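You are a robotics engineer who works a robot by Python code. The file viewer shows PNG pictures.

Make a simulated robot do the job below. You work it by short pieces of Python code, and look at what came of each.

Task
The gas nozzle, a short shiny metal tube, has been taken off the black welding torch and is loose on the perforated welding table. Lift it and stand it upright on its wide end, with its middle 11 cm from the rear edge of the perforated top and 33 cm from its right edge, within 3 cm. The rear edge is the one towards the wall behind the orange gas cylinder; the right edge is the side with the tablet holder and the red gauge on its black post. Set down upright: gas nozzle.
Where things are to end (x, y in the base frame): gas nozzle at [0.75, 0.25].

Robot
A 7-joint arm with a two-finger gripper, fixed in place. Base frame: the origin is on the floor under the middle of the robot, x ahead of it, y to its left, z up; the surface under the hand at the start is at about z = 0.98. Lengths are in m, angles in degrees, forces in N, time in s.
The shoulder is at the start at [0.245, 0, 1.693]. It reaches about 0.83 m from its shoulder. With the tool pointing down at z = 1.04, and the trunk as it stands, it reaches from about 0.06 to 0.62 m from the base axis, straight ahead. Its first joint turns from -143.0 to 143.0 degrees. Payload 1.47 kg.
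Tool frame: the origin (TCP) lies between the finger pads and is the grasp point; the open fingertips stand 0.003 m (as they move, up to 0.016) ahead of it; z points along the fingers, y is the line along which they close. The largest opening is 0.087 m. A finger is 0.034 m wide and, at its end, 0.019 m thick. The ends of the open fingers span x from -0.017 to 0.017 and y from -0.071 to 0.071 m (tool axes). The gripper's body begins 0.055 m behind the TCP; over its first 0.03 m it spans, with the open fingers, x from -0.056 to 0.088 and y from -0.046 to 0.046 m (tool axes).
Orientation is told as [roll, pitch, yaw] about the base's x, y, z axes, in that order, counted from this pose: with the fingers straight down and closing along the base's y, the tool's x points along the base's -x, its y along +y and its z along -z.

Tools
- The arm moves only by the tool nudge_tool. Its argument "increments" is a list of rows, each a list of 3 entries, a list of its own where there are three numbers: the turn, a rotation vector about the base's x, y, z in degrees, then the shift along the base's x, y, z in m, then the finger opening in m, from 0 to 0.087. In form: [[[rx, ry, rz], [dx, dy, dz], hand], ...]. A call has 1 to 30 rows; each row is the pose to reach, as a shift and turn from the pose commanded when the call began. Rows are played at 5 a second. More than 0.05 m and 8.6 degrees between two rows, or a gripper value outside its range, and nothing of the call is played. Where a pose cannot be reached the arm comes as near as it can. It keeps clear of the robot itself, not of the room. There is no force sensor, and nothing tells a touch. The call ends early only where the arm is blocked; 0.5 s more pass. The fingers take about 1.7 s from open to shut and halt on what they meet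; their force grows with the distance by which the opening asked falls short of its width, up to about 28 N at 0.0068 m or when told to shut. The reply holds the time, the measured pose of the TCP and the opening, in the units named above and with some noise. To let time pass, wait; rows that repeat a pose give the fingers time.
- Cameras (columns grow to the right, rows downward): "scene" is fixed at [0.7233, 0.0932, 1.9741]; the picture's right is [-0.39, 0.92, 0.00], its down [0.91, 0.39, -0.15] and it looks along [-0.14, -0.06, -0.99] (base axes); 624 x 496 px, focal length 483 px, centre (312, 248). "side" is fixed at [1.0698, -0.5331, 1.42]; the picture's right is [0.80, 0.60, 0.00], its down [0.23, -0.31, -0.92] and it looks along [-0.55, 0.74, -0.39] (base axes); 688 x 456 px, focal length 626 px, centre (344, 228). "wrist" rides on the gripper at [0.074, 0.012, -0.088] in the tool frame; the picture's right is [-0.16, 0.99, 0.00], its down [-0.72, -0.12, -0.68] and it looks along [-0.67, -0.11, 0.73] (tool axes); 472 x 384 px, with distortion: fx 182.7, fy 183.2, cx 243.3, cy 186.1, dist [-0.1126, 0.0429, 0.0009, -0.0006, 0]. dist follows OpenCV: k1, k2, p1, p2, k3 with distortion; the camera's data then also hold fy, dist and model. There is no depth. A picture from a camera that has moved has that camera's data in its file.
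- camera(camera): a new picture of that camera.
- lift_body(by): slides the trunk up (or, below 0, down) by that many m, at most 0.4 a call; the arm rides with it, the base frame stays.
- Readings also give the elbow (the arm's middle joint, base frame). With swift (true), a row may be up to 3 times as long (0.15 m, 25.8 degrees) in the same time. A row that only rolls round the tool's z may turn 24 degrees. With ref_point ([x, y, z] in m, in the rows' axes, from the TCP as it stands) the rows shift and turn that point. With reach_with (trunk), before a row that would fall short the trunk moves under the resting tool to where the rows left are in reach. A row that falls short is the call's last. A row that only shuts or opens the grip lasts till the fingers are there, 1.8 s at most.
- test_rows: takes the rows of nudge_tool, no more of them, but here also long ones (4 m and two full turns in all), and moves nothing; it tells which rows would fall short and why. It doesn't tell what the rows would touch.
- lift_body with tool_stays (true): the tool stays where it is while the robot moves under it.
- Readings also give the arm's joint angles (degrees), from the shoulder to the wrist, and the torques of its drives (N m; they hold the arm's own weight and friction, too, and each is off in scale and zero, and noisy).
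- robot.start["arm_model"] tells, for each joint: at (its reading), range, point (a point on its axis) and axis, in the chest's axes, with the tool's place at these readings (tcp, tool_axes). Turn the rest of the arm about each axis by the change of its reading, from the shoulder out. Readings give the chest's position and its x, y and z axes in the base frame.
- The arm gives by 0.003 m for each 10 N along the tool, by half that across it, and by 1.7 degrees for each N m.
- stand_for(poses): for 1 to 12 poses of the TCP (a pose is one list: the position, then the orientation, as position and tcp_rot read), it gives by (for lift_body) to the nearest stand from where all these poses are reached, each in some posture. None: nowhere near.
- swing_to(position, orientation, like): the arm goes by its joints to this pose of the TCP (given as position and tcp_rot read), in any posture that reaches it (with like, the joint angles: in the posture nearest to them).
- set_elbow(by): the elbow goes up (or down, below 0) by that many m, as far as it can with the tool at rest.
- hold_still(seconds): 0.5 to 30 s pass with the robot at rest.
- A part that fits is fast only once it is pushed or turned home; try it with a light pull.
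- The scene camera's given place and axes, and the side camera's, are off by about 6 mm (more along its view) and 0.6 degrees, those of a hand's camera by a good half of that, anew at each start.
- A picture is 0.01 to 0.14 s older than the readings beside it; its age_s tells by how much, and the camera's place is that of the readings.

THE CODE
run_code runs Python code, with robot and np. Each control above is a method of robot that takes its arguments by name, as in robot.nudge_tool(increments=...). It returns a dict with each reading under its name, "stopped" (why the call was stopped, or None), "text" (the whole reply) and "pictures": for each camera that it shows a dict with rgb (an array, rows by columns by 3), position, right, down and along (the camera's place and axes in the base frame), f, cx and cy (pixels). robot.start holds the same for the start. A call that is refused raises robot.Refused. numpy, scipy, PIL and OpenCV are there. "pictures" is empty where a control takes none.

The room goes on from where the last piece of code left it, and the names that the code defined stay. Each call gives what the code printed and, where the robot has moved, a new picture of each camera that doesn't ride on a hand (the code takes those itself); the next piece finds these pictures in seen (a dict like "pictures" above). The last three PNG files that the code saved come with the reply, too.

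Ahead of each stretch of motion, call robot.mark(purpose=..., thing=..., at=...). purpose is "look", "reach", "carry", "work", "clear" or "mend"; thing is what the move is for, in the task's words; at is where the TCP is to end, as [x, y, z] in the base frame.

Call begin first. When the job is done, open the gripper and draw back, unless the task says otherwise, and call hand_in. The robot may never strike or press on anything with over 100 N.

Request:
begin()

```text
The code runs in /workdir/runs/start0.
t: 0.0
position: [0.3368, 0.2701, 1.261]
tcp_rot: [0.0, -0.1, 0.0]
finger_gap: 0.0867
joint angles: [-67.4, 7.0, -35.5, 32.1, -88.8, -39.3, 25.8]
joint torques: [-0.04, 7.65, -1.17, 0.03, -0.08, 0.02, 0.01]
elbow: [0.1966, 0.2005, 1.4431]
trunk travel left (down, up): [-0.983, 0.257]
chest position: [0.0001, -0.0, 1.6072]
chest axes: [[1.0, 0.0004, 0.0], [-0.0004, 1.0, 0.0], [0.0, 0.0, 1.0]]
at 0 s; pictures: scene, side
```

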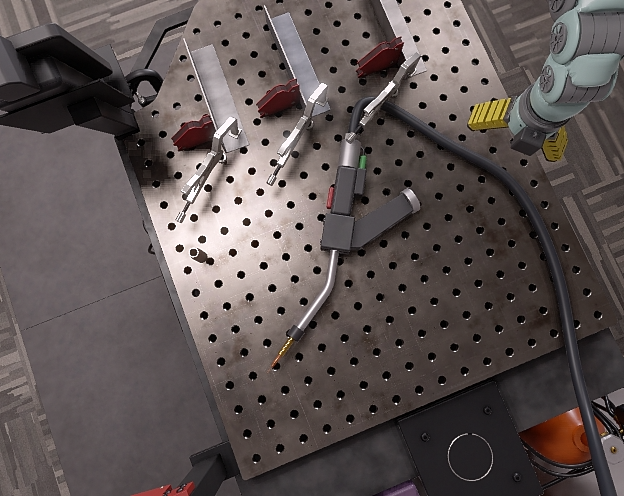

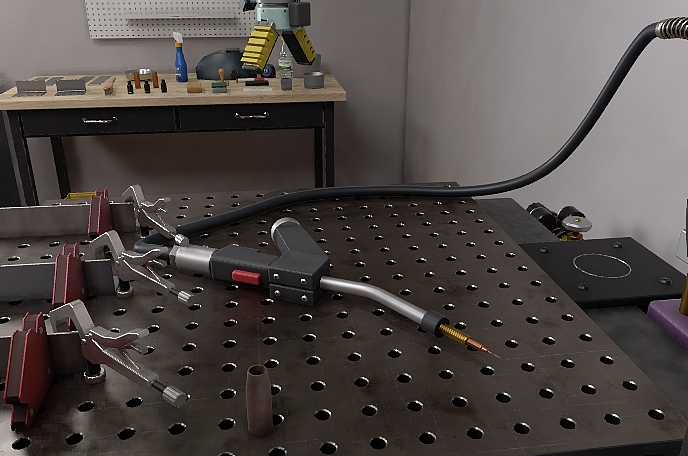

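```python
from PIL import Image
import cv2
st=robot.start
print(st.keys())
for k,v in st['pictures'].items():
    print(k,{a:b for a,b in v.items() if a!='rgb'})
print(st['arm_model'])
def crop(p,box,s,name):
    im=Image.fromarray(np.asarray(p['rgb']).astype(np.uint8)).crop(box)
    im=im.resize((im.width*s,im.height*s),Image.BICUBIC); im.save(name)
P=st['pictures']
crop(P['scene'],(170,225,230,285),14,'a.png')
crop(P['side'],(220,350,300,450),10,'b.png')
crop(P['scene'],(0,0,624,496),2,'c.png')
```

```text
dict_keys(['stopped', 'text', 't', 'position', 'tcp_rot', 'finger_gap', 'joint angles', 'joint torques', 'elbow', 'trunk travel left (down, up)', 'chest position', 'chest axes', 'pictures', 'arm_model'])
scene {'position': array([0.7233, 0.0932, 1.9741]), 'right': array([-0.3937,  0.9192,  0.    ]), 'down': array([ 0.9087,  0.3892, -0.1509]), 'along': array([-0.1388, -0.0594, -0.9885]), 'f': 483.0, 'cx': 312.0, 'cy': 248.0, 'age_s': 0.084}
wrist {'position': array([0.2641, 0.2831, 1.3496]), 'right': array([1.577e-01, 9.875e-01, 8.000e-04]), 'down': array([ 0.7236, -0.1161,  0.6804]), 'along': array([ 0.672 , -0.1068, -0.7328]), 'f': 182.7, 'cx': 243.3, 'cy': 186.1, 'fy': 183.2, 'dist': array([-0.1126,  0.0429,  0.0009, -0.0006,  0.    ]), 'model': 'radial', 'age_s': 0.078}
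side {'position': array([ 1.0698, -0.5331,  1.42  ]), 'right': array([0.8035, 0.5953, 0.    ]), 'down': array([ 0.2309, -0.3117, -0.9217]), 'along': array([-0.5487,  0.7406, -0.3879]), 'f': 626.4, 'cx': 344.0, 'cy': 228.0, 'age_s': 0.092}
{'at': [-67.43, 6.98, -35.47, 32.08, -88.85, -39.34, 25.84], 'range': [[-141.0, 141.0], [-24.0, 37.0], [-36.0, 36.0], [-17.0, 37.0], [-164.0, 164.0], [-39.0, 39.0], [-172.0, 172.0]], 'point': [[0.245, 0.0, 0.085], [0.2515, 0.0157, -0.0922], [0.2381, 0.0543, -0.1718], [0.1943, 0.2006, -0.1622], [0.2317, 0.2187, -0.1401], [0.3382, 0.2703, -0.1631], [0.3382, 0.2703, -0.2231]], 'axis': [[0.0, 0.0, -1.0], [2.7702, -1.1514, 0.0], [-0.7169, -1.7247, -0.7152], [1.725, 0.7471, -3.5307], [0.7947, 0.3846, 0.4696], [1.3074, -2.7001, -0.0009], [-0.0004, 0.0002, -1.0]], 'slides': [False, False, False, False, False, False, False], 'tcp': [0.3381, 0.2703, -0.3455], 'tool_axes': [[-1.0, 0.0001, 0.0004], [0.0001, 1.0, 0.0002], [-0.0004, 0.0002, -1.0]]}
at 0 s; pictures: a.png, b.png, c.png
```

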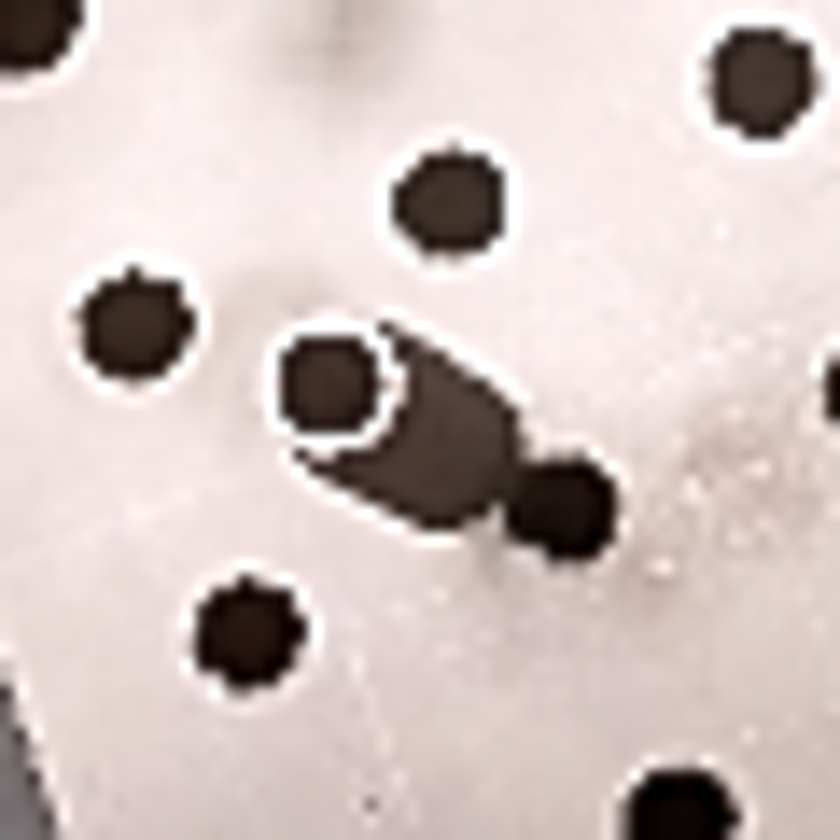

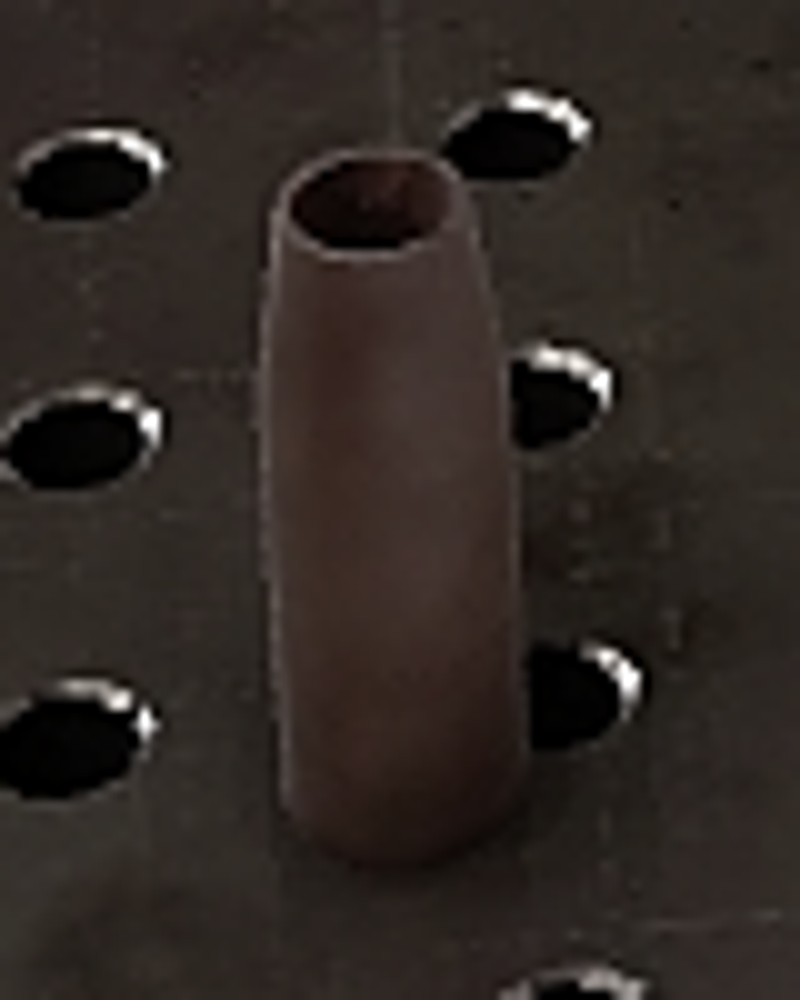

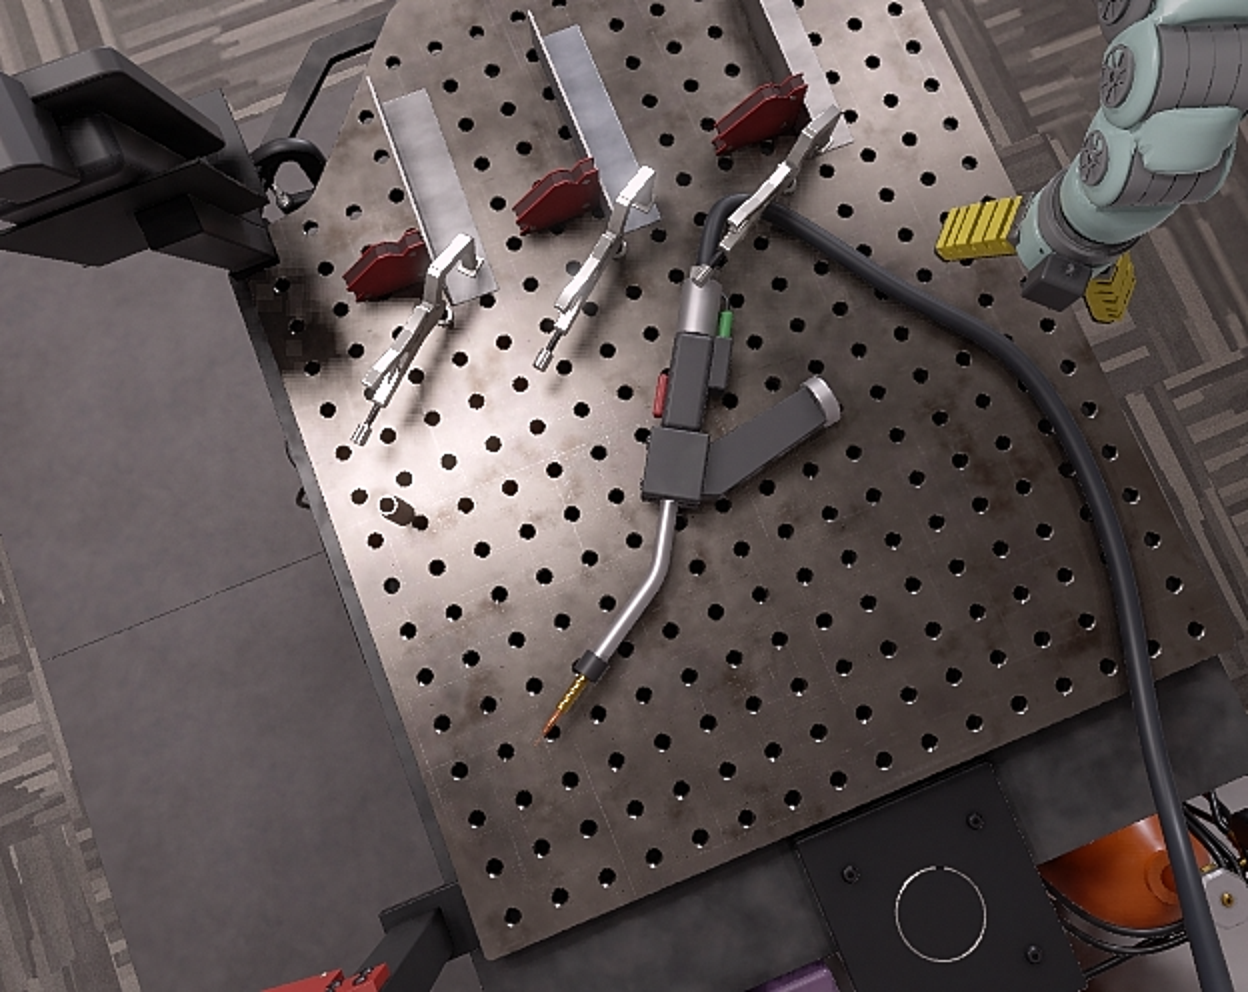

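```python
def ray(p,u,v):
    if 'dist' in p:
        K=np.array([[p['f'],0,p['cx']],[0,p['fy'],p['cy']],[0,0,1]])
        x,y=cv2.undistortPointsIter(np.array([[[u,v]]],float),K,np.array(p['dist']),None,None,(3,100,1e-9))[0,0]
    else:
        x=(u-p['cx'])/p['f'];y=(v-p['cy'])/p['f']
    d=np.array(p['along'])+x*np.array(p['right'])+y*np.array(p['down'])
    return np.array(p['position']),d/np.linalg.norm(d)
def onz(p,u,v,z):
    o,d=ray(p,u,v);return o+d*(z-o[2])/d[2]
def tri(rs):
    A=np.zeros((3,3));b=np.zeros(3)
    for o,d in rs:
        M=np.eye(3)-np.outer(d,d);A+=M;b+=M@o
    x=np.linalg.solve(A,b)
    return x,[np.linalg.norm(np.cross(x-o,d)) for o,d in rs]
def proj(p,X):
    X=np.atleast_2d(X)-np.array(p['position'])
    x=X@np.array(p['right']);y=X@np.array(p['down']);z=X@np.array(p['along'])
    x/=z;y/=z
    if 'dist' in p:
        k1,k2,p1,p2,k3=p['dist'];r2=x*x+y*y;s=1+k1*r2+k2*r2*r2
        x,y=x*s+2*p1*x*y+p2*(r2+2*x*x),y*s+p1*(r2+2*y*y)+2*p2*x*y
        return np.c_[x*p['f']+p['cx'],y*p['fy']+p['cy']]
    return np.c_[x*p['f']+p['cx'],y*p['f']+p['cy']]
np.set_printoptions(precision=4,suppress=True)
sc,sd=P['scene'],P['side']
print('top',tri([ray(sc,170+328/14-.5,225+385/14-.5),ray(sd,220+37.1-.5,350+20.3-.5)]))
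print('base',tri([ray(sc,170+440/14-.5,225+450/14-.5),ray(sd,220+40.6-.5,350+79.5-.5)]))
print('tip',tri([ray(sc,272.5,368),ray(sd,489,351)]))
for n,(u,v) in dict(c1=(245,480),c2=(611,328),e=(131,140),f=(465,0)).items():
    print(n,onz(sc,u,v,.98))
print(proj(sc,[.75,.25,.98]),proj(sd,[.75,.25,.98]))
Image.fromarray(P['wrist']['rgb']).resize((944,768),Image.BICUBIC).save('a.png')
crop(sd,(0,0,688,456),2,'b.png')
# top-down rectification
def rect(p,z,x0=.1,x1=1.1,y0=-.4,y1=.8,res=.001):
    xs=np.arange(x1,x0,-res);ys=np.arange(y1,y0,-res)
    X,Y=np.meshgrid(xs,ys,indexing='ij')
    uv=proj(p,np.c_[X.ravel(),Y.ravel(),np.full(X.size,z)]).astype(np.float32)
    return cv2.remap(np.asarray(p['rgb']),uv[:,0].reshape(X.shape),uv[:,1].reshape(X.shape),cv2.INTER_CUBIC)
Image.fromarray(rect(sc,.98)).save('c.png')
```

```text
top (array([ 0.6921, -0.17  ,  1.0506]), [np.float64(0.0009288679592841266), np.float64(0.0009288679592840434)])
base (array([ 0.6922, -0.1711,  0.978 ]), [np.float64(0.00129856211988046), np.float64(0.0012985621198805307)])
tip (array([0.8377, 0.0584, 1.0073]), [np.float64(0.002264094670732804), np.float64(0.0022640946707326343)])
c1 [1.0534 0.0932 0.98  ]
c2 [0.4957 0.6563 0.98  ]
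e [ 0.5208 -0.4179  0.98  ]
f [-0.0734  0.1281  0.98  ]
[[378.558  365.2067]] [[485.5112 287.2598]]
at 0 s; pictures: a.png, b.png, c.png
```

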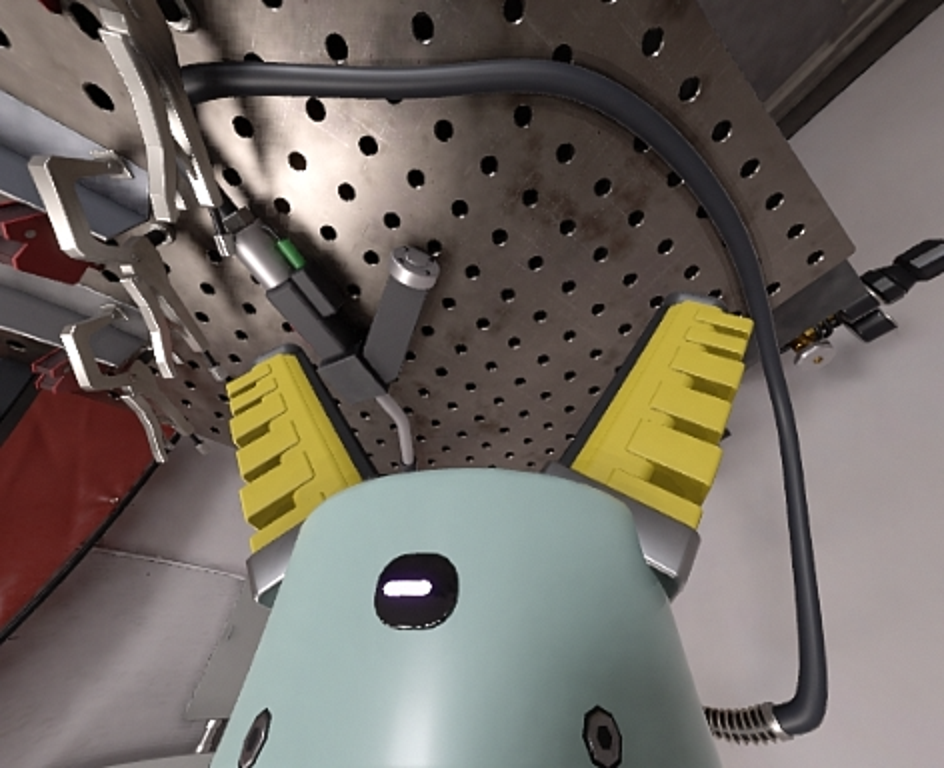

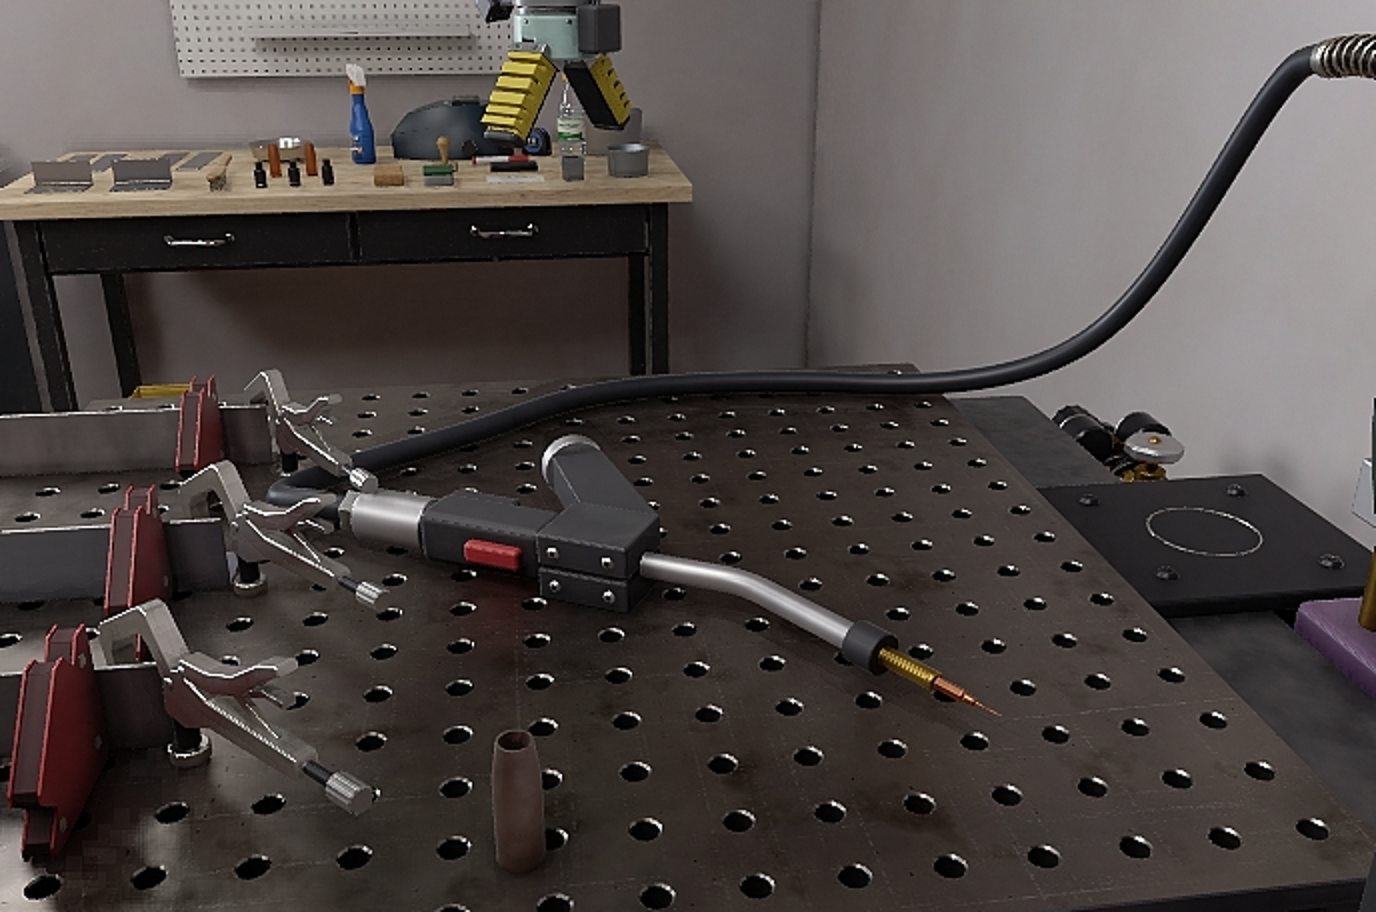

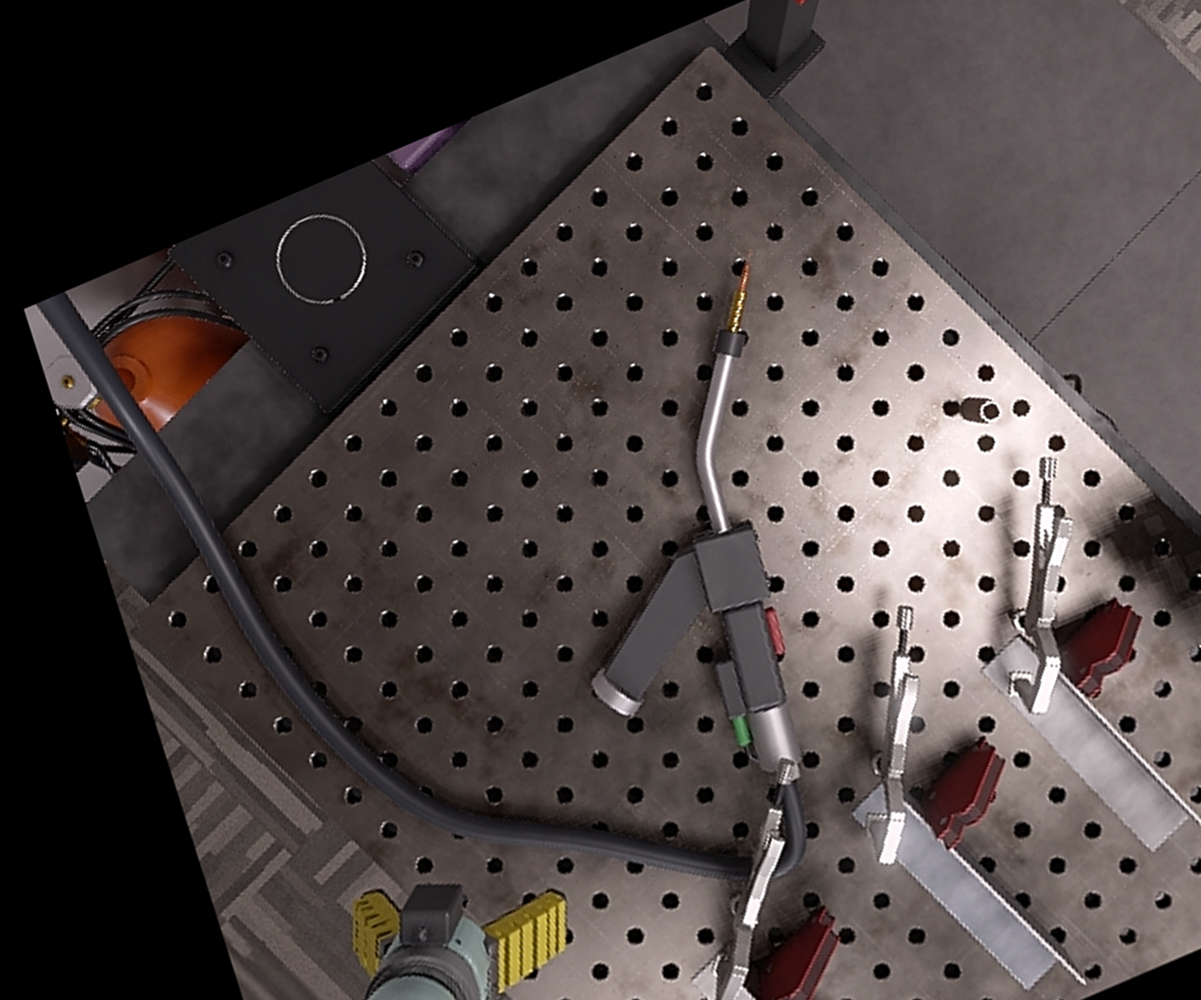

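```python
from scipy.spatial.transform import Rotation as R
for pitch in (0,-15,-30,-45):
  for y1,y2 in ((0,0),(-20,25)):
    poses=[[.692,-.171,1.03,0,pitch,y1],[.692,-.171,1.15,0,pitch,y1],[.752,.245,1.15,0,pitch,y2],[.752,.245,1.03,0,pitch,y2]]
    try:
        r=robot.stand_for(poses=poses); print(pitch,y1,y2,r['text'])
    except Exception as e: print(pitch,'ERR',e)
for n,a,b in [('clampknob',(180,219),(176,397)),('lever',(183,193),(145,333)),('clamptop',(232,119),(78,302)),('torchtop',(338,232),(300,262)),('cap',(411,200),(284,226))]:
    print(n,tri([ray(sc,*a),ray(sd,*b)]))
```

```text
0 0 0 by: None
0 -20 25 by: None
-15 0 0 by: None
-15 -20 25 by: None
-30 0 0 by: -0.3
-30 -20 25 by: -0.3
-45 0 0 by: -0.3
-45 -20 25 by: -0.3
clampknob (array([ 0.6404, -0.2288,  1.0303]), [np.float64(0.0002966818225465094), np.float64(0.0002966818225465405)])
lever (array([ 0.5982, -0.2258,  1.086 ]), [np.float64(0.0003547431132637701), np.float64(0.00035474311326369966)])
clamptop (array([ 0.4239, -0.2048,  1.0553]), [np.float64(0.009496109262686047), np.float64(0.009496109262686077)])
torchtop (array([0.5421, 0.0721, 1.031 ]), [np.float64(0.001316372751606319), np.float64(0.001316372751606219)])
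cap (array([0.4181, 0.1811, 1.0186]), [np.float64(0.0013461046714164588), np.float64(0.001346104671416385)])
at 0 s; pictures: scene, side
```

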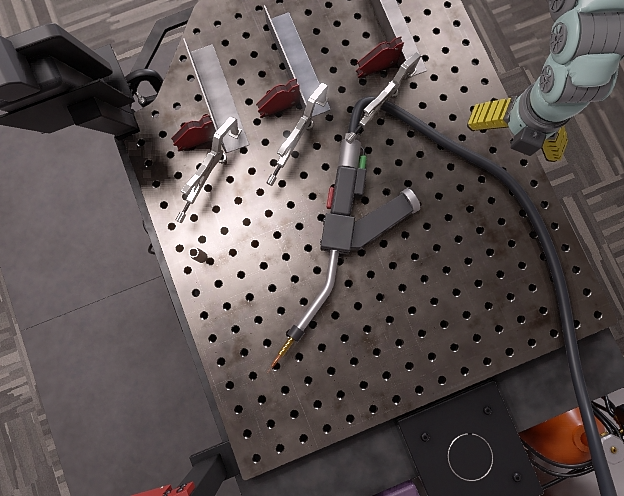

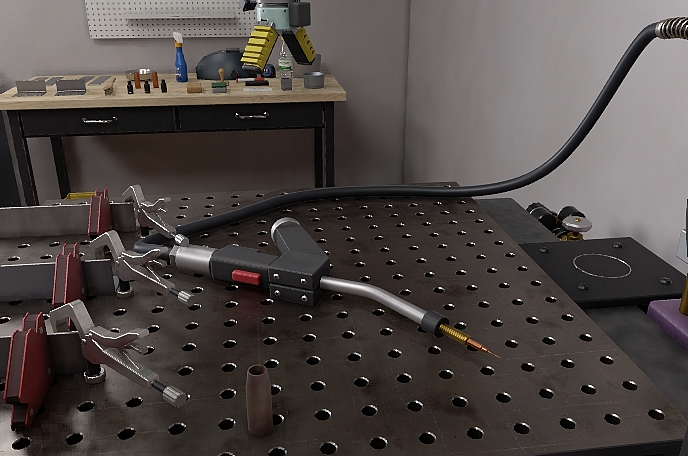

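```python
for pitch in (-20,-25,-30,-35,-40,-45,-50,-60):
    out=[]
    for pos,yaw in (([.692,-.171,1.03],-21),([.692,-.171,1.03],0),([.692,-.171,1.03],-45),([.752,.245,1.03],26),([.752,.245,1.12],26),([.752,.245,1.03],0)):
        r=robot.stand_for(poses=[pos+[0,pitch,yaw]]); out.append(r.get('by'))
    print(pitch,out)
print(r)
r=robot.test_rows(increments=[[[0,-40,0],[.355,-.44,-.23],.06]]);print(r['text'])
```

```text
-20 [-0.2, -0.2, -0.2, -0.4, -0.3, -0.4]
-25 [-0.2, -0.2, -0.2, -0.4, -0.3, -0.4]
-30 [-0.2, -0.2, -0.2, -0.3, -0.2, -0.4]
-35 [-0.2, -0.2, -0.2, -0.3, -0.2, -0.3]
-40 [-0.2, -0.2, -0.2, -0.3, -0.2, -0.3]
-45 [-0.2, -0.2, -0.2, -0.3, -0.2, -0.3]
-50 [-0.2, -0.2, -0.2, -0.3, -0.2, -0.3]
-60 [-0.2, -0.2, -0.2, -0.3, -0.2, -0.3]
{'stopped': None, 'text': 'by: -0.3', 'by': -0.3, 'pictures': {}}
would fall short: row 1 (row 1: the arm is stretched; short by 0.019 m and 1.0 degrees; the last pose is in reach with the trunk moved by -0.05 m; with reach_with the robot looks for a place from which the rows are in reach)
at 0 s; pictures: scene, side
```

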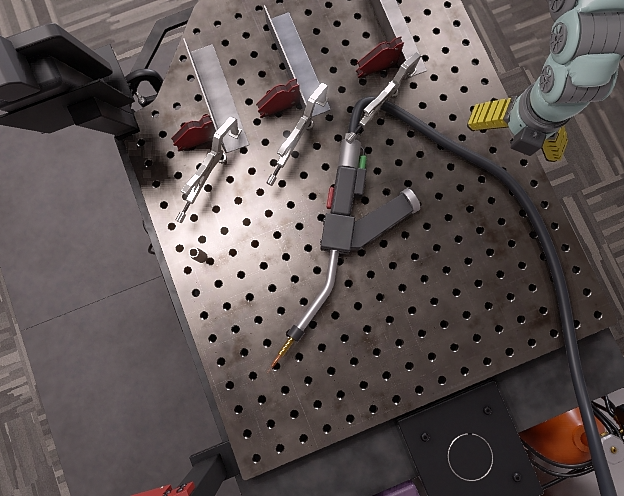

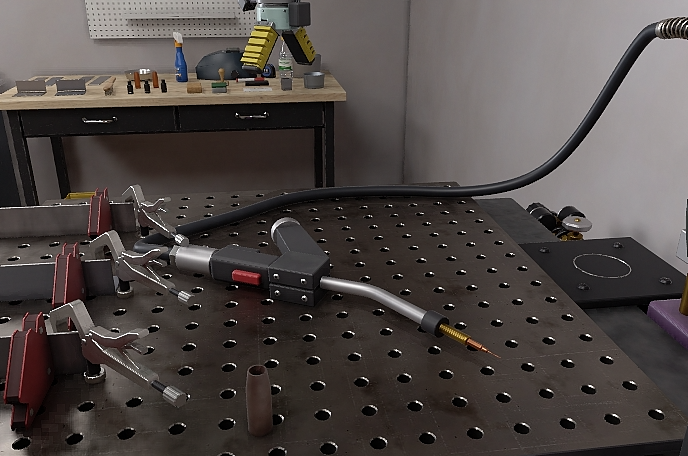

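```python
cur=dict(p=np.array(st['position']),r=np.array(st['tcp_rot']))
def Rm(e): return R.from_euler('xyz',e,degrees=True)
def row(p0,r0,p,e,g):
    return [list((Rm(e)*Rm(r0).inv()).as_rotvec(degrees=True)),list(np.array(p)-p0),g]
for pitch in (-25,-30,-35,-40,-45):
    for pos,yaw in (([.692,-.171,1.03],-25),([.752,.245,1.03],26)):
        r=robot.test_rows(increments=[row(cur['p'],cur['r'],[.5,.1,1.25],[0,pitch,0],.06),row(cur['p'],cur['r'],pos,[0,pitch,yaw],.06)])
        print(pitch,yaw,r['text'][:230])
crop(sd,(220,0,340,90),9,'a.png')
crop(sc,(450,0,624,180),6,'b.png')
crop(sd,(0,0,120,260),4,'c.png')
```

```text
-25 -25 would fall short: row 1, 2 (row 1: joint 3, 4 at its end (1 is at the shoulder); short by 0.148 m and 16.0 degrees; the last pose is in reach with the trunk moved by -0.05 m; with reach_with the robot looks for a place from which 
-25 26 would fall short: row 1, 2 (row 1: joint 3, 4 at its end (1 is at the shoulder); short by 0.148 m and 16.0 degrees; the last pose is in reach with the trunk moved by -0.2 m; with reach_with the robot looks for a place from which t
-30 -25 would fall short: row 1, 2 (row 1: joint 3, 4 at its end (1 is at the shoulder); short by 0.152 m and 19.0 degrees; the last pose is in reach with the trunk moved by -0.05 m; with reach_with the robot looks for a place from which 
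-30 26 would fall short: row 1, 2 (row 1: joint 3, 4 at its end (1 is at the shoulder); short by 0.152 m and 19.0 degrees; the last pose is in reach with the trunk moved by -0.15 m; with reach_with the robot looks for a place from which 
-35 -25 would fall short: row 1, 2 (row 1: joint 3, 4 at its end (1 is at the shoulder); short by 0.157 m and 23.0 degrees; the last pose is in reach with the trunk moved by -0.05 m; with reach_with the robot looks for a place from which 
-35 26 would fall short: row 1, 2 (row 1: joint 3, 4 at its end (1 is at the shoulder); short by 0.157 m and 23.0 degrees; the last pose is in reach with the trunk moved by -0.15 m; with reach_with the robot looks for a place from which 
-40 -25 would fall short: row 1, 2 (row 1: joint 3, 4 at its end (1 is at the shoulder); short by 0.155 m and 26.0 degrees; the last pose is in reach with the trunk moved by -0.05 m; with reach_with the robot looks for a place from which 
-40 26 would fall short: row 1, 2 (row 1: joint 3, 4 at its end (1 is at the shoulder); short by 0.155 m and 26.0 degrees; the last pose is in reach with the trunk moved by -0.15 m; with reach_with the robot looks for a place from which 
-45 -25 would fall short: row 1, 2 (row 1: joint 3, 4 at its end (1 is at the shoulder); short by 0.159 m and 30.0 degrees; the last pose is in reach with the trunk moved by -0.05 m; with reach_with the robot looks for a place from which 
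-45 26 would fall short: row 1, 2 (row 1: joint 3, 4 at its end (1 is at the shoulder); short by 0.159 m and 30.0 degrees; the last pose is in reach with the trunk moved by -0.15 m; with reach_with the robot looks for a place from which
at 0 s; pictures: scene, side, a.png, b.png, c.png
```

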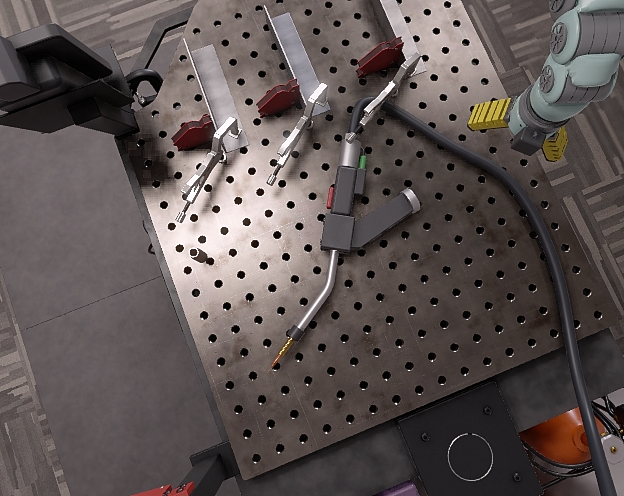

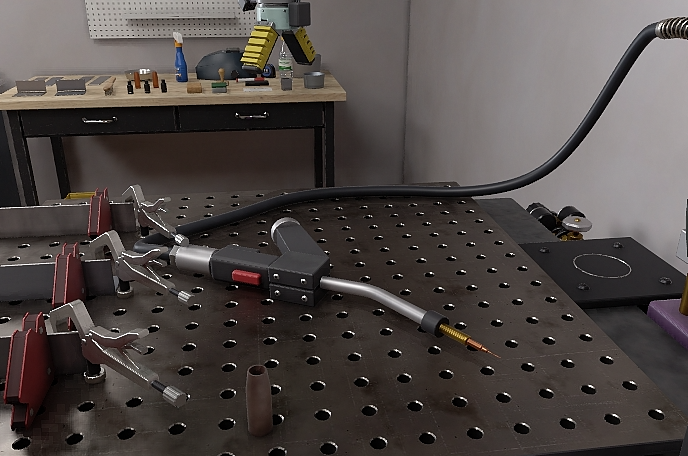

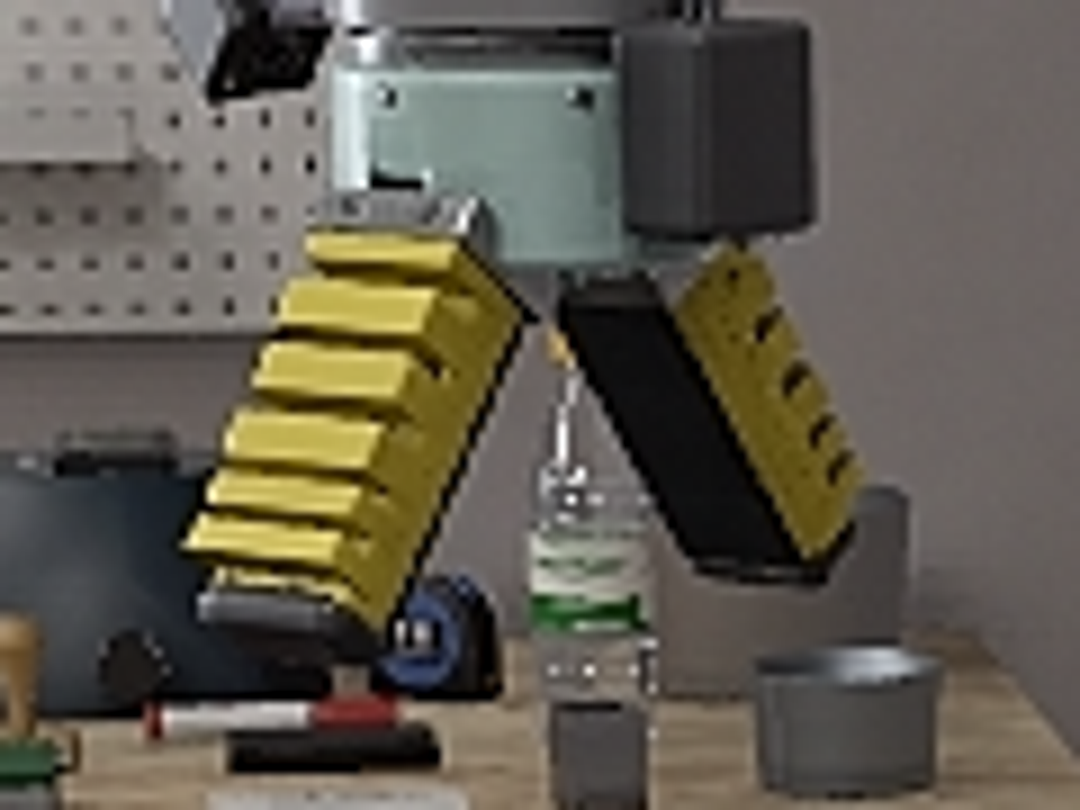

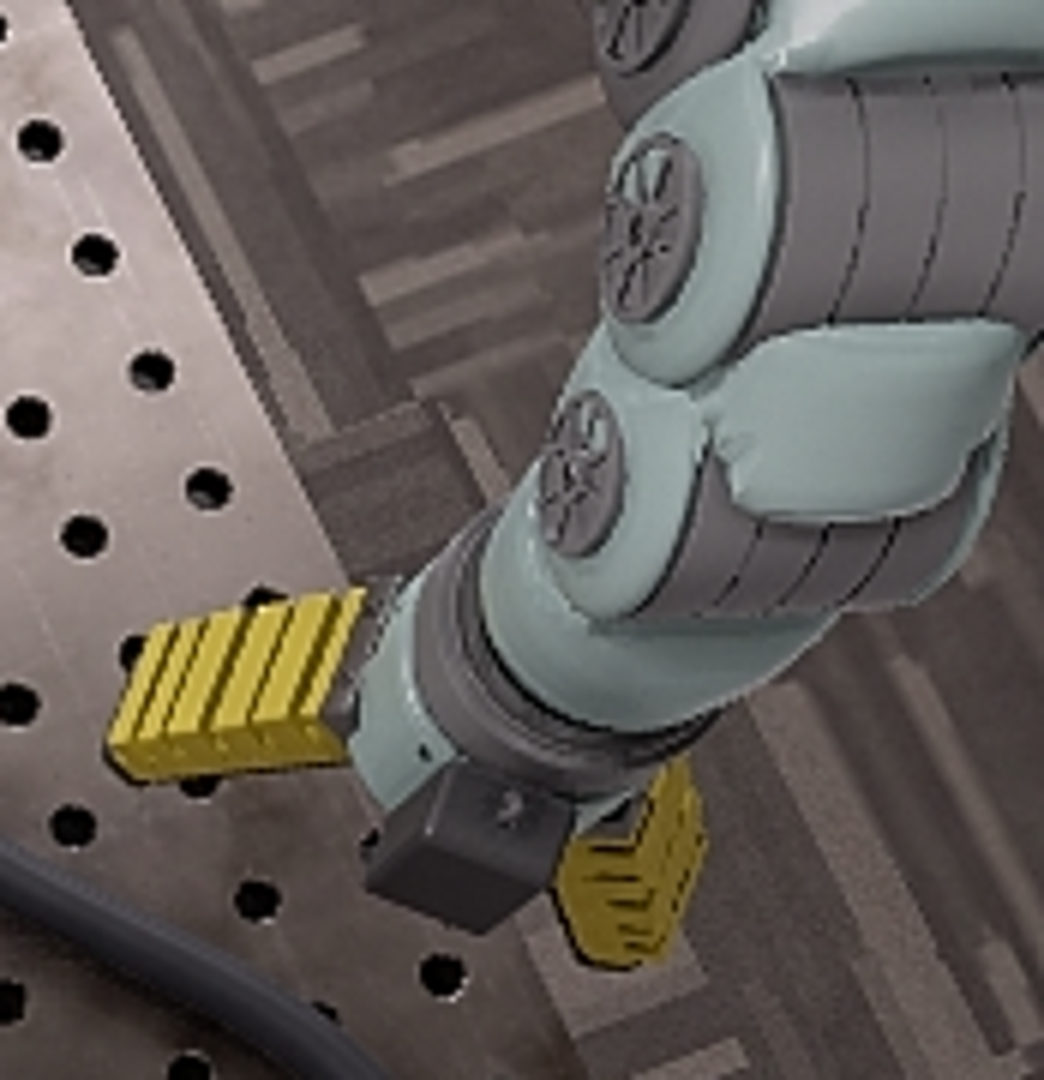

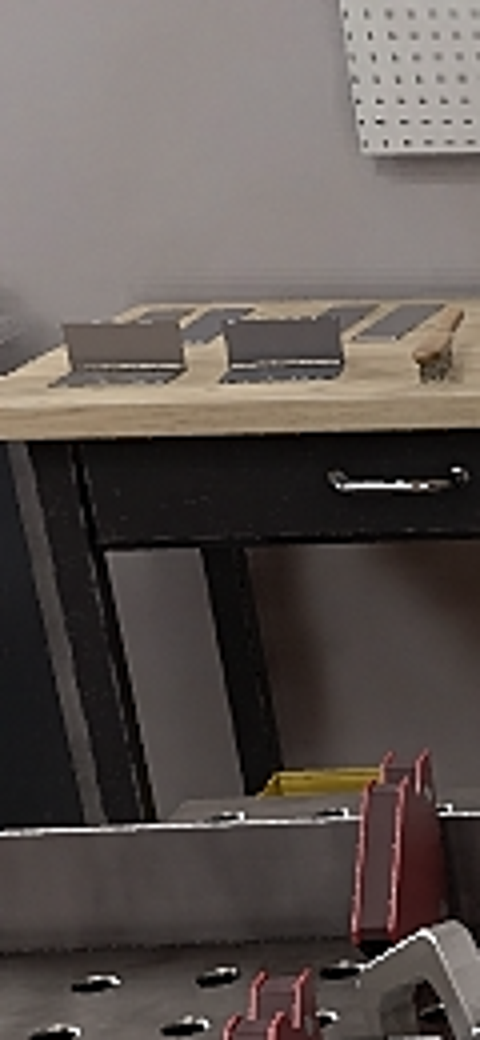

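```python
from scipy.spatial.transform import Slerp
def path(p0,r0,wps,g0,step=.035,astep=6.):
    # wps: (pos, euler, gap); linear pieces
    rows=[];pa=np.array(p0,float);Ra=Rm(r0);ga=g0
    for p,e,g in wps:
        p=np.array(p,float);Rb=Rm(e)
        n=int(max(1,np.ceil(np.linalg.norm(p-pa)/step),np.ceil(np.degrees((Rb*Ra.inv()).magnitude())/astep)))
        s=Slerp([0,1],R.concatenate([Ra,Rb]))
        for i in range(1,n+1):
            t=i/n
            rows.append([[float(a) for a in (s(t)*Rm(r0).inv()).as_rotvec(degrees=True)],[float(a) for a in pa+(p-pa)*t-p0],float(ga+(g-ga)*t)])
        pa,Ra,ga=p,Rb,g
    return rows
for dz in (.15,.2):
  for pitch in (-30,-35):
    up=np.array([0,0,dz])
    G=np.array([.692,-.171,1.03]);T=np.array([.753,.244,1.03])
    wps=[(G+up+[-.03,.014,.08],[0,pitch,-25],.06)]
    rows=path(cur['p'],cur['r'],wps,.087)
    r=robot.test_rows(increments=rows);print(dz,pitch,len(rows),r['text'][:400])
    wps+=[(G+up,[0,pitch,-25],.06),(G+up+[0,0,.08],[0,pitch,-25],.06),(T+up+[0,0,.08],[0,pitch,26],.06),(T+up,[0,pitch,26],.06)]
    r=robot.test_rows(increments=[row(cur['p'],cur['r'],*w) for w in wps]);print('   ',r['text'][:400])
print(r)
crop(sc,(0,0,200,180),5,'a.png')
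```

```text
0.15 -30 16 would fall short: row 3, 4, 5, 6, 7, 8, 9, 10, 11, 12, 13, 14, 15, 16 (row 3: joint 3, 4 at its end (1 is at the shoulder); short by 0.009 m and 1.0 degrees; another posture of the arm reaches the last pose; with reach_with the robot looks for a place from which the rows are in reach)
    would fall short: row 1, 2, 3, 4 (row 1: joint 3, 4 at its end (1 is at the shoulder); short by 0.446 m and 33.0 degrees; another posture of the arm reaches the last pose; with reach_with the robot looks for a place from which the rows are in reach)
0.15 -35 16 would fall short: row 3, 4, 5, 6, 7, 8, 9, 10, 11, 12, 13, 14, 15, 16 (row 3: joint 3, 4 at its end (1 is at the shoulder); short by 0.01 m and 1.0 degrees; another posture of the arm reaches the last pose; with reach_with the robot looks for a place from which the rows are in reach)
    would fall short: row 1, 2, 3, 4 (row 1: joint 3, 4 at its end (1 is at the shoulder); short by 0.447 m and 36.0 degrees; another posture of the arm reaches the last pose; with reach_with the robot looks for a place from which the rows are in reach)
0.2 -30 16 would fall short: row 3, 4, 5, 6, 7, 8, 9, 10, 11, 12, 13, 14, 15, 16 (row 3: joint 3, 4 at its end (1 is at the shoulder); short by 0.014 m and 1.0 degrees; another posture of the arm reaches the last pose; with reach_with the robot looks for a place from which the rows are in reach)
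    would fall short: row 1, 2, 3, 4 (row 1: joint 3, 4 at its end (1 is at the shoulder); short by 0.452 m and 33.0 degrees; another posture of the arm reaches the last pose; with reach_with the robot looks for a place from which the rows are in reach)
0.2 -35 16 would fall short: row 3, 4, 5, 6, 7, 8, 9, 10, 11, 12, 13, 14, 15, 16 (row 3: joint 3, 4 at its end (1 is at the shoulder); short by 0.016 m and 1.0 degrees; another posture of the arm reaches the last pose; with reach_with the robot looks for a place from which the rows are in reach)
    would fall short: row 1, 2, 3, 4 (row 1: joint 3, 4 at its end (1 is at the shoulder); short by 0.453 m and 36.0 degrees; another posture of the arm reaches the last pose; with reach_with the robot looks for a place from which the rows are in reach)
{'stopped': None, 'text': 'would fall short: row 1, 2, 3, 4 (row 1: joint 3, 4 at its end (1 is at the shoulder); short by 0.453 m and 36.0 degrees; another posture of the arm reaches the last pose; with reach_with the robot looks for a place from which the rows are in reach)', 'would fall short': 'row 1, 2, 3, 4 (row 1: joint 3, 4 at its end (1 is at the shoulder); short by 0.453 m and 36.0 degrees; another posture of the arm reaches the last pose; with reach_with the robot looks for a place from which the rows are in reach)', 'pictures': {}}
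at 0 s; pictures: scene, side, a.png
```

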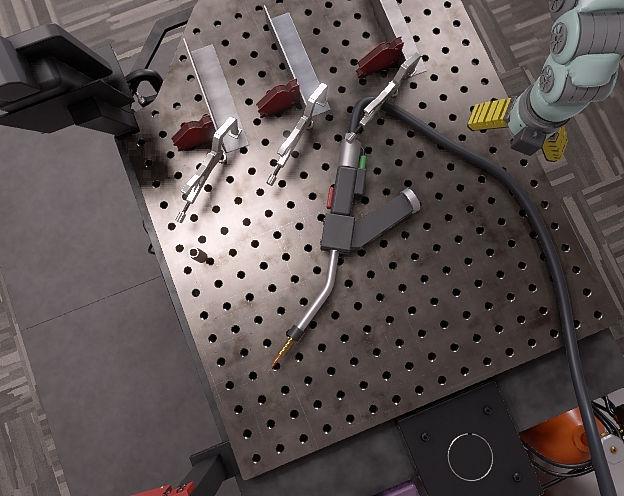

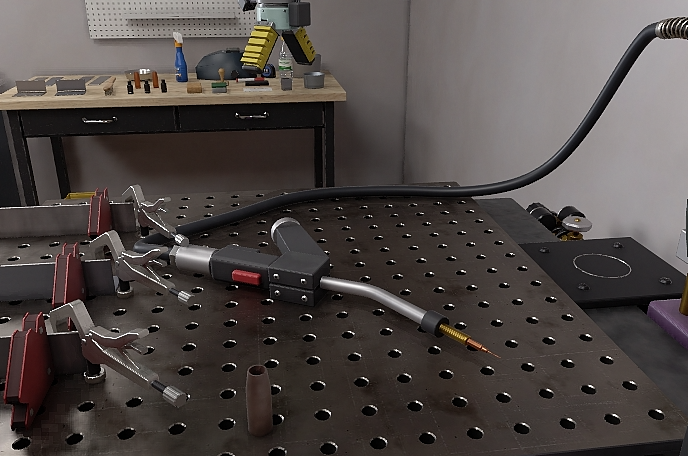

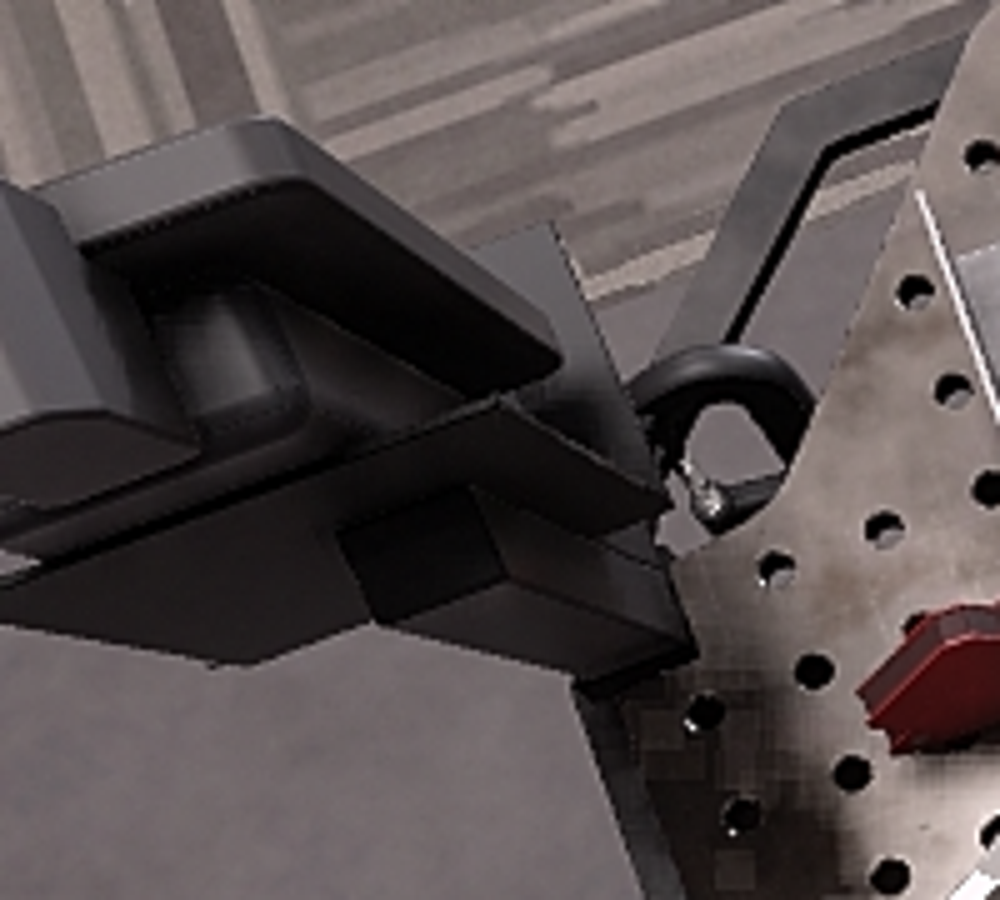

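```python
from scipy.optimize import least_squares, minimize
L=.047
def rot(ax,d): return R.from_rotvec(np.radians(d)*np.array(ax,float)).as_matrix()
def fk(q,cz=1.6072,s5=1,s6=1):
    p=np.array([.245,0,cz]);M=rot([0,0,-1],q[0]);pts=[p.copy()]
    dn=np.array([0,0,-1.])
    def adv(l):
        nonlocal p
        p=p+M@dn*l;pts.append(p.copy())
    for i in range(3): M=M@rot([0,-1,0],q[1]);adv(L)
    for i in range(2): M=M@rot([-1,0,0],q[2]);adv(L)
    for i in range(4): M=M@rot([0,-1,0],q[3]);adv(L)
    M=M@rot([0,0,-1],q[4]);adv(L)
    for i in range(3): M=M@rot([0,-1,0],q[5]);adv(L if i<2 else .06)
    M=M@rot([0,0,-1],q[6]);adv(.1224)
    return np.array(pts),M
q0=np.array(st['arm_model']['at'])
pts,M=fk(q0,0);print(pts);print(M)
```

```text
[[ 0.245   0.      0.    ]
 [ 0.2472  0.0053 -0.0467]
 [ 0.2515  0.0157 -0.0923]
 [ 0.258   0.0313 -0.1362]
 [ 0.2381  0.0544 -0.1719]
 [ 0.1991  0.0765 -0.1862]
 [ 0.1751  0.1167 -0.1895]
 [ 0.1733  0.1629 -0.1806]
 [ 0.1943  0.2007 -0.1623]
 [ 0.2316  0.2188 -0.1403]
 [ 0.269   0.2369 -0.1182]
 [ 0.3105  0.257  -0.1274]
 [ 0.3373  0.27   -0.1638]
 [ 0.3373  0.27   -0.2238]
 [ 0.3372  0.27   -0.3462]]
[[ 1.     -0.0001  0.0003]
 [ 0.0001  1.      0.0001]
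 [-0.0003 -0.0001  1.    ]]
at 0 s; pictures: none, as the robot has not moved
```

```python
rng=np.array(st['arm_model']['range'])
def ik(p,e,cz,qi,fix=None):
    Rt=Rm(e).as_matrix()
    def f(q):
        pts,M=fk(q,cz)
        r=list((pts[-1]-p)*1000)+list(R.from_matrix(M@Rt.T).as_rotvec(degrees=True)*3)
        r+=list((q-qi)*1e-3)
        if fix is not None: r.append((q[fix[0]]-fix[1])*1)
        return r
    s=least_squares(f,np.clip(qi,rng[:,0]+.01,rng[:,1]-.01),bounds=(rng[:,0],rng[:,1]))
    return s.x,np.linalg.norm(s.fun[:6])
for name,p,e in (('pick',G,[0,-30,-25]),('place',T,[0,-30,26])):
  for dz in (.08,.12,.16,.2):
    for q3 in (-30,-20,-10,0):
      for q4 in (15,-10):
        q,err=ik(p,e,1.6072-dz,np.array([-e[2]+q3,15,q3,q4,0,-10,0.]),(2,q3))
        if err<1:
            pts,_=fk(q,1.6072-dz)
            print(name,dz,q.round(0),'elbow',pts[8].round(3),'minz',pts[:12,2].min().round(3))
```

```text
pick 0.08 [ 75.  14. -28.  -1. -60. -12.  29.] elbow [ 0.459 -0.107  1.294] minz 1.224
pick 0.08 [ 75.  14. -28.  -1. -60. -12.  29.] elbow [ 0.459 -0.107  1.294] minz 1.224
pick 0.08 [ 54.  10. -20.  10. -36. -16.   3.] elbow [ 0.456 -0.066  1.262] minz 1.221
pick 0.08 [ 52.  25. -20. -11. -78.  -5.  84.] elbow [ 0.508 -0.124  1.345] minz 1.228
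pick 0.08 [ 35.  10. -10.  13. -18. -18.   2.] elbow [ 0.452 -0.065  1.248] minz 1.219
pick 0.08 [  34.   27.  -10.  -14. -123.   -3.  131.] elbow [ 0.529 -0.114  1.357] minz 1.229
pick 0.08 [ 20.  10.  -0.  14.  -3. -19.   6.] elbow [ 0.448 -0.072  1.244] minz 1.219
pick 0.08 [ 20.  28.   0. -15.  20.   3. -15.] elbow [ 0.537 -0.104  1.359] minz 1.23
pick 0.12 [ 69.   7. -30.  10. -53. -18.  -3.] elbow [ 0.457 -0.055  1.249] minz 1.219
pick 0.12 [ 64.  28. -30. -12. -61.  -6.  75.] elbow [ 0.5   -0.128  1.34 ] minz 1.228
pick 0.12 [ 48.   9. -20.  15. -33. -21.  -5.] elbow [ 0.456 -0.049  1.229] minz 1.218
pick 0.12 [  45.   31.  -20.  -17. -114.   -3.  132.] elbow [ 0.53  -0.114  1.357] minz 1.229
pick 0.12 [ 33.   9. -10.  17. -18. -23.  -1.] elbow [ 0.45  -0.057  1.216] minz 1.216
pick 0.12 [ 20.   9.  -0.  18.  -3. -23.   6.] elbow [ 0.444 -0.071  1.212] minz 1.212
pick 0.16 [ 59.   7. -30.  15. -49. -22. -10.] elbow [ 0.462 -0.037  1.221] minz 1.217
pick 0.16 [ 55.  34. -31. -17. -63.  -2.  96.] elbow [ 0.521 -0.106  1.351] minz 1.229
pick 0.16 [ 43.   8. -20.  19. -33. -25.  -8.] elbow [ 0.46  -0.04   1.202] minz 1.202
pick 0.16 [ 30.   9. -10.  20. -18. -26.  -2.] elbow [ 0.454 -0.053  1.189] minz 1.189
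pick 0.16 [ 20.   9.  -0.  21.  -3. -27.   5.] elbow [ 0.447 -0.072  1.184] minz 1.184
pick 0.2 [ 52.   8. -30.  19. -49. -26. -13.] elbow [ 0.468 -0.029  1.197] minz 1.193
pick 0.2 [ 38.   9. -20.  22. -33. -28. -10.] elbow [ 0.466 -0.036  1.178] minz 1.172
pick 0.2 [ 28.   9. -10.  23. -18. -30.  -3.] elbow [ 0.46  -0.052  1.164] minz 1.158
pick 0.2 [ 20.  10.  -0.  23.  -3. -31.   5.] elbow [ 0.453 -0.074  1.16 ] minz 1.152
pick 0.2 [ 20.  10.  -0.  23.  -3. -31.   5.] elbow [ 0.453 -0.074  1.16 ] minz 1.152
place 0.16 [-10.  22. -10.   3. -11. -16.   5.] elbow [0.526 0.122 1.265] minz 1.221
place 0.16 [-10.  22. -10.   3. -11. -16.   5.] elbow [0.526 0.122 1.265] minz 1.221
place 0.16 [-26.  20.   0.   6.   0. -17.  -1.] elbow [0.517 0.13  1.252] minz 1.22
place 0.16 [-26.  20.   0.   6.   0. -17.  -1.] elbow [0.517 0.13  1.252] minz 1.22
place 0.2 [  5.  22. -20.   3. -20. -18.  10.] elbow [0.527 0.111 1.249] minz 1.22
place 0.2 [  5.  22. -20.   3. -20. -18.  10.] elbow [0.527 0.111 1.249] minz 1.22
place 0.2 [-11.  19. -10.   9. -11. -22.   1.] elbow [0.514 0.124 1.221] minz 1.217
place 0.2 [-11.  19. -10.   9. -11. -22.   1.] elbow [0.514 0.124 1.221] minz 1.217
place 0.2 [-26.  19.   0.  10.   0. -23.  -0.] elbow [0.512 0.128 1.215] minz 1.215
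place 0.2 [-26.  19.   0.  10.   0. -23.  -0.] elbow [0.512 0.128 1.215] minz 1.215
at 0 s; pictures: none, as the robot has not moved
```

```python
dz=.12
E1=[0,-30,-25]
zt=Rm(E1).apply([0,0,-1])
PRE=G+np.array([0,0,.03])-zt*.06
print(PRE)
q1,err=ik(PRE,E1,1.6072-dz,np.array([60,8,-28,12,-45,-20,-5.]),(2,-25));print(q1,err)
for t in np.linspace(0,1,11):
    pts,M=fk(q0+(q1-q0)*t);print(round(t,1),pts[-1],R.from_matrix(M).as_euler('xyz',degrees=True).round(0))
up=np.array([0,0,dz])
def smooth(p0,r0,ctrl,e,g0,g1,n,rpow=1.):
    # Bezier position, slerp orientation, eased timing
    from math import comb
    C=np.array([p0]+list(ctrl),float);k=len(C)-1
    s=Slerp([0,1],R.concatenate([Rm(r0),Rm(e)]));rows=[]
    for i in range(1,n+1):
        u=i/n;t=.6*u+.4*(3*u*u-2*u**3)
        p=sum(comb(k,j)*t**j*(1-t)**(k-j)*C[j] for j in range(k+1))
        rows.append([[float(a) for a in (s(min(1,t**rpow))*Rm(r0).inv()).as_rotvec(degrees=True)],[float(a) for a in p-p0],float(g0+(g1-g0)*t)])
    return rows
for c in ([.5,.06,1.245],[.5,.1,1.18],[.55,.2,1.2],[.6,.25,1.22],[.6,.2,1.18],[.65,.25,1.2]):
    rows=smooth(cur['p'],cur['r'],[c,PRE+up],E1,.087,.055,20)
    r=robot.test_rows(increments=rows);print(c,r['text'][:260])
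```

```text
[ 0.6648 -0.1583  1.112 ]
[ 38.1568   6.3351 -25.      24.3922 -42.6772 -28.4222 -17.8398] 1.1479561661217559e-05
0.0 [0.3372 0.27   1.261 ] [-0.  0.  0.]
0.1 [0.3941 0.2684 1.2605] [ 2. -4. -2.]
0.2 [0.4508 0.2555 1.26  ] [ 4. -7. -4.]
0.3 [0.5049 0.2313 1.2591] [  5. -11.  -7.]
0.4 [0.5544 0.1966 1.2578] [  6. -14.  -9.]
0.5 [0.5975 0.1524 1.2558] [  5. -18. -12.]
0.6 [0.6323 0.0998 1.2529] [  5. -21. -14.]
0.7 [0.6574 0.0406 1.2491] [  4. -24. -17.]
0.8 [ 0.6717 -0.0235  1.2443] [  3. -26. -19.]
0.9 [ 0.6744 -0.0905  1.2386] [  1. -28. -22.]
1.0 [ 0.6648 -0.1583  1.232 ] [  0. -30. -25.]
[0.5, 0.06, 1.245] would fall short: row 5, 6, 7, 8, 9, 10, 11, 12, 13, 14, 15, 16, 17, 18, 19, 20 (row 5: joint 3, 4 at its end (1 is at the shoulder); short by 0.016 m and 1.0 degrees; another posture of the arm reaches the last pose; with reach_with the robot looks for a plac
[0.5, 0.1, 1.18] every row is in reach
[0.55, 0.2, 1.2] every row is in reach
[0.6, 0.25, 1.22] every row is in reach
[0.6, 0.2, 1.18] every row is in reach
[0.65, 0.25, 1.2] every row is in reach
at 0 s; pictures: scene, side
```

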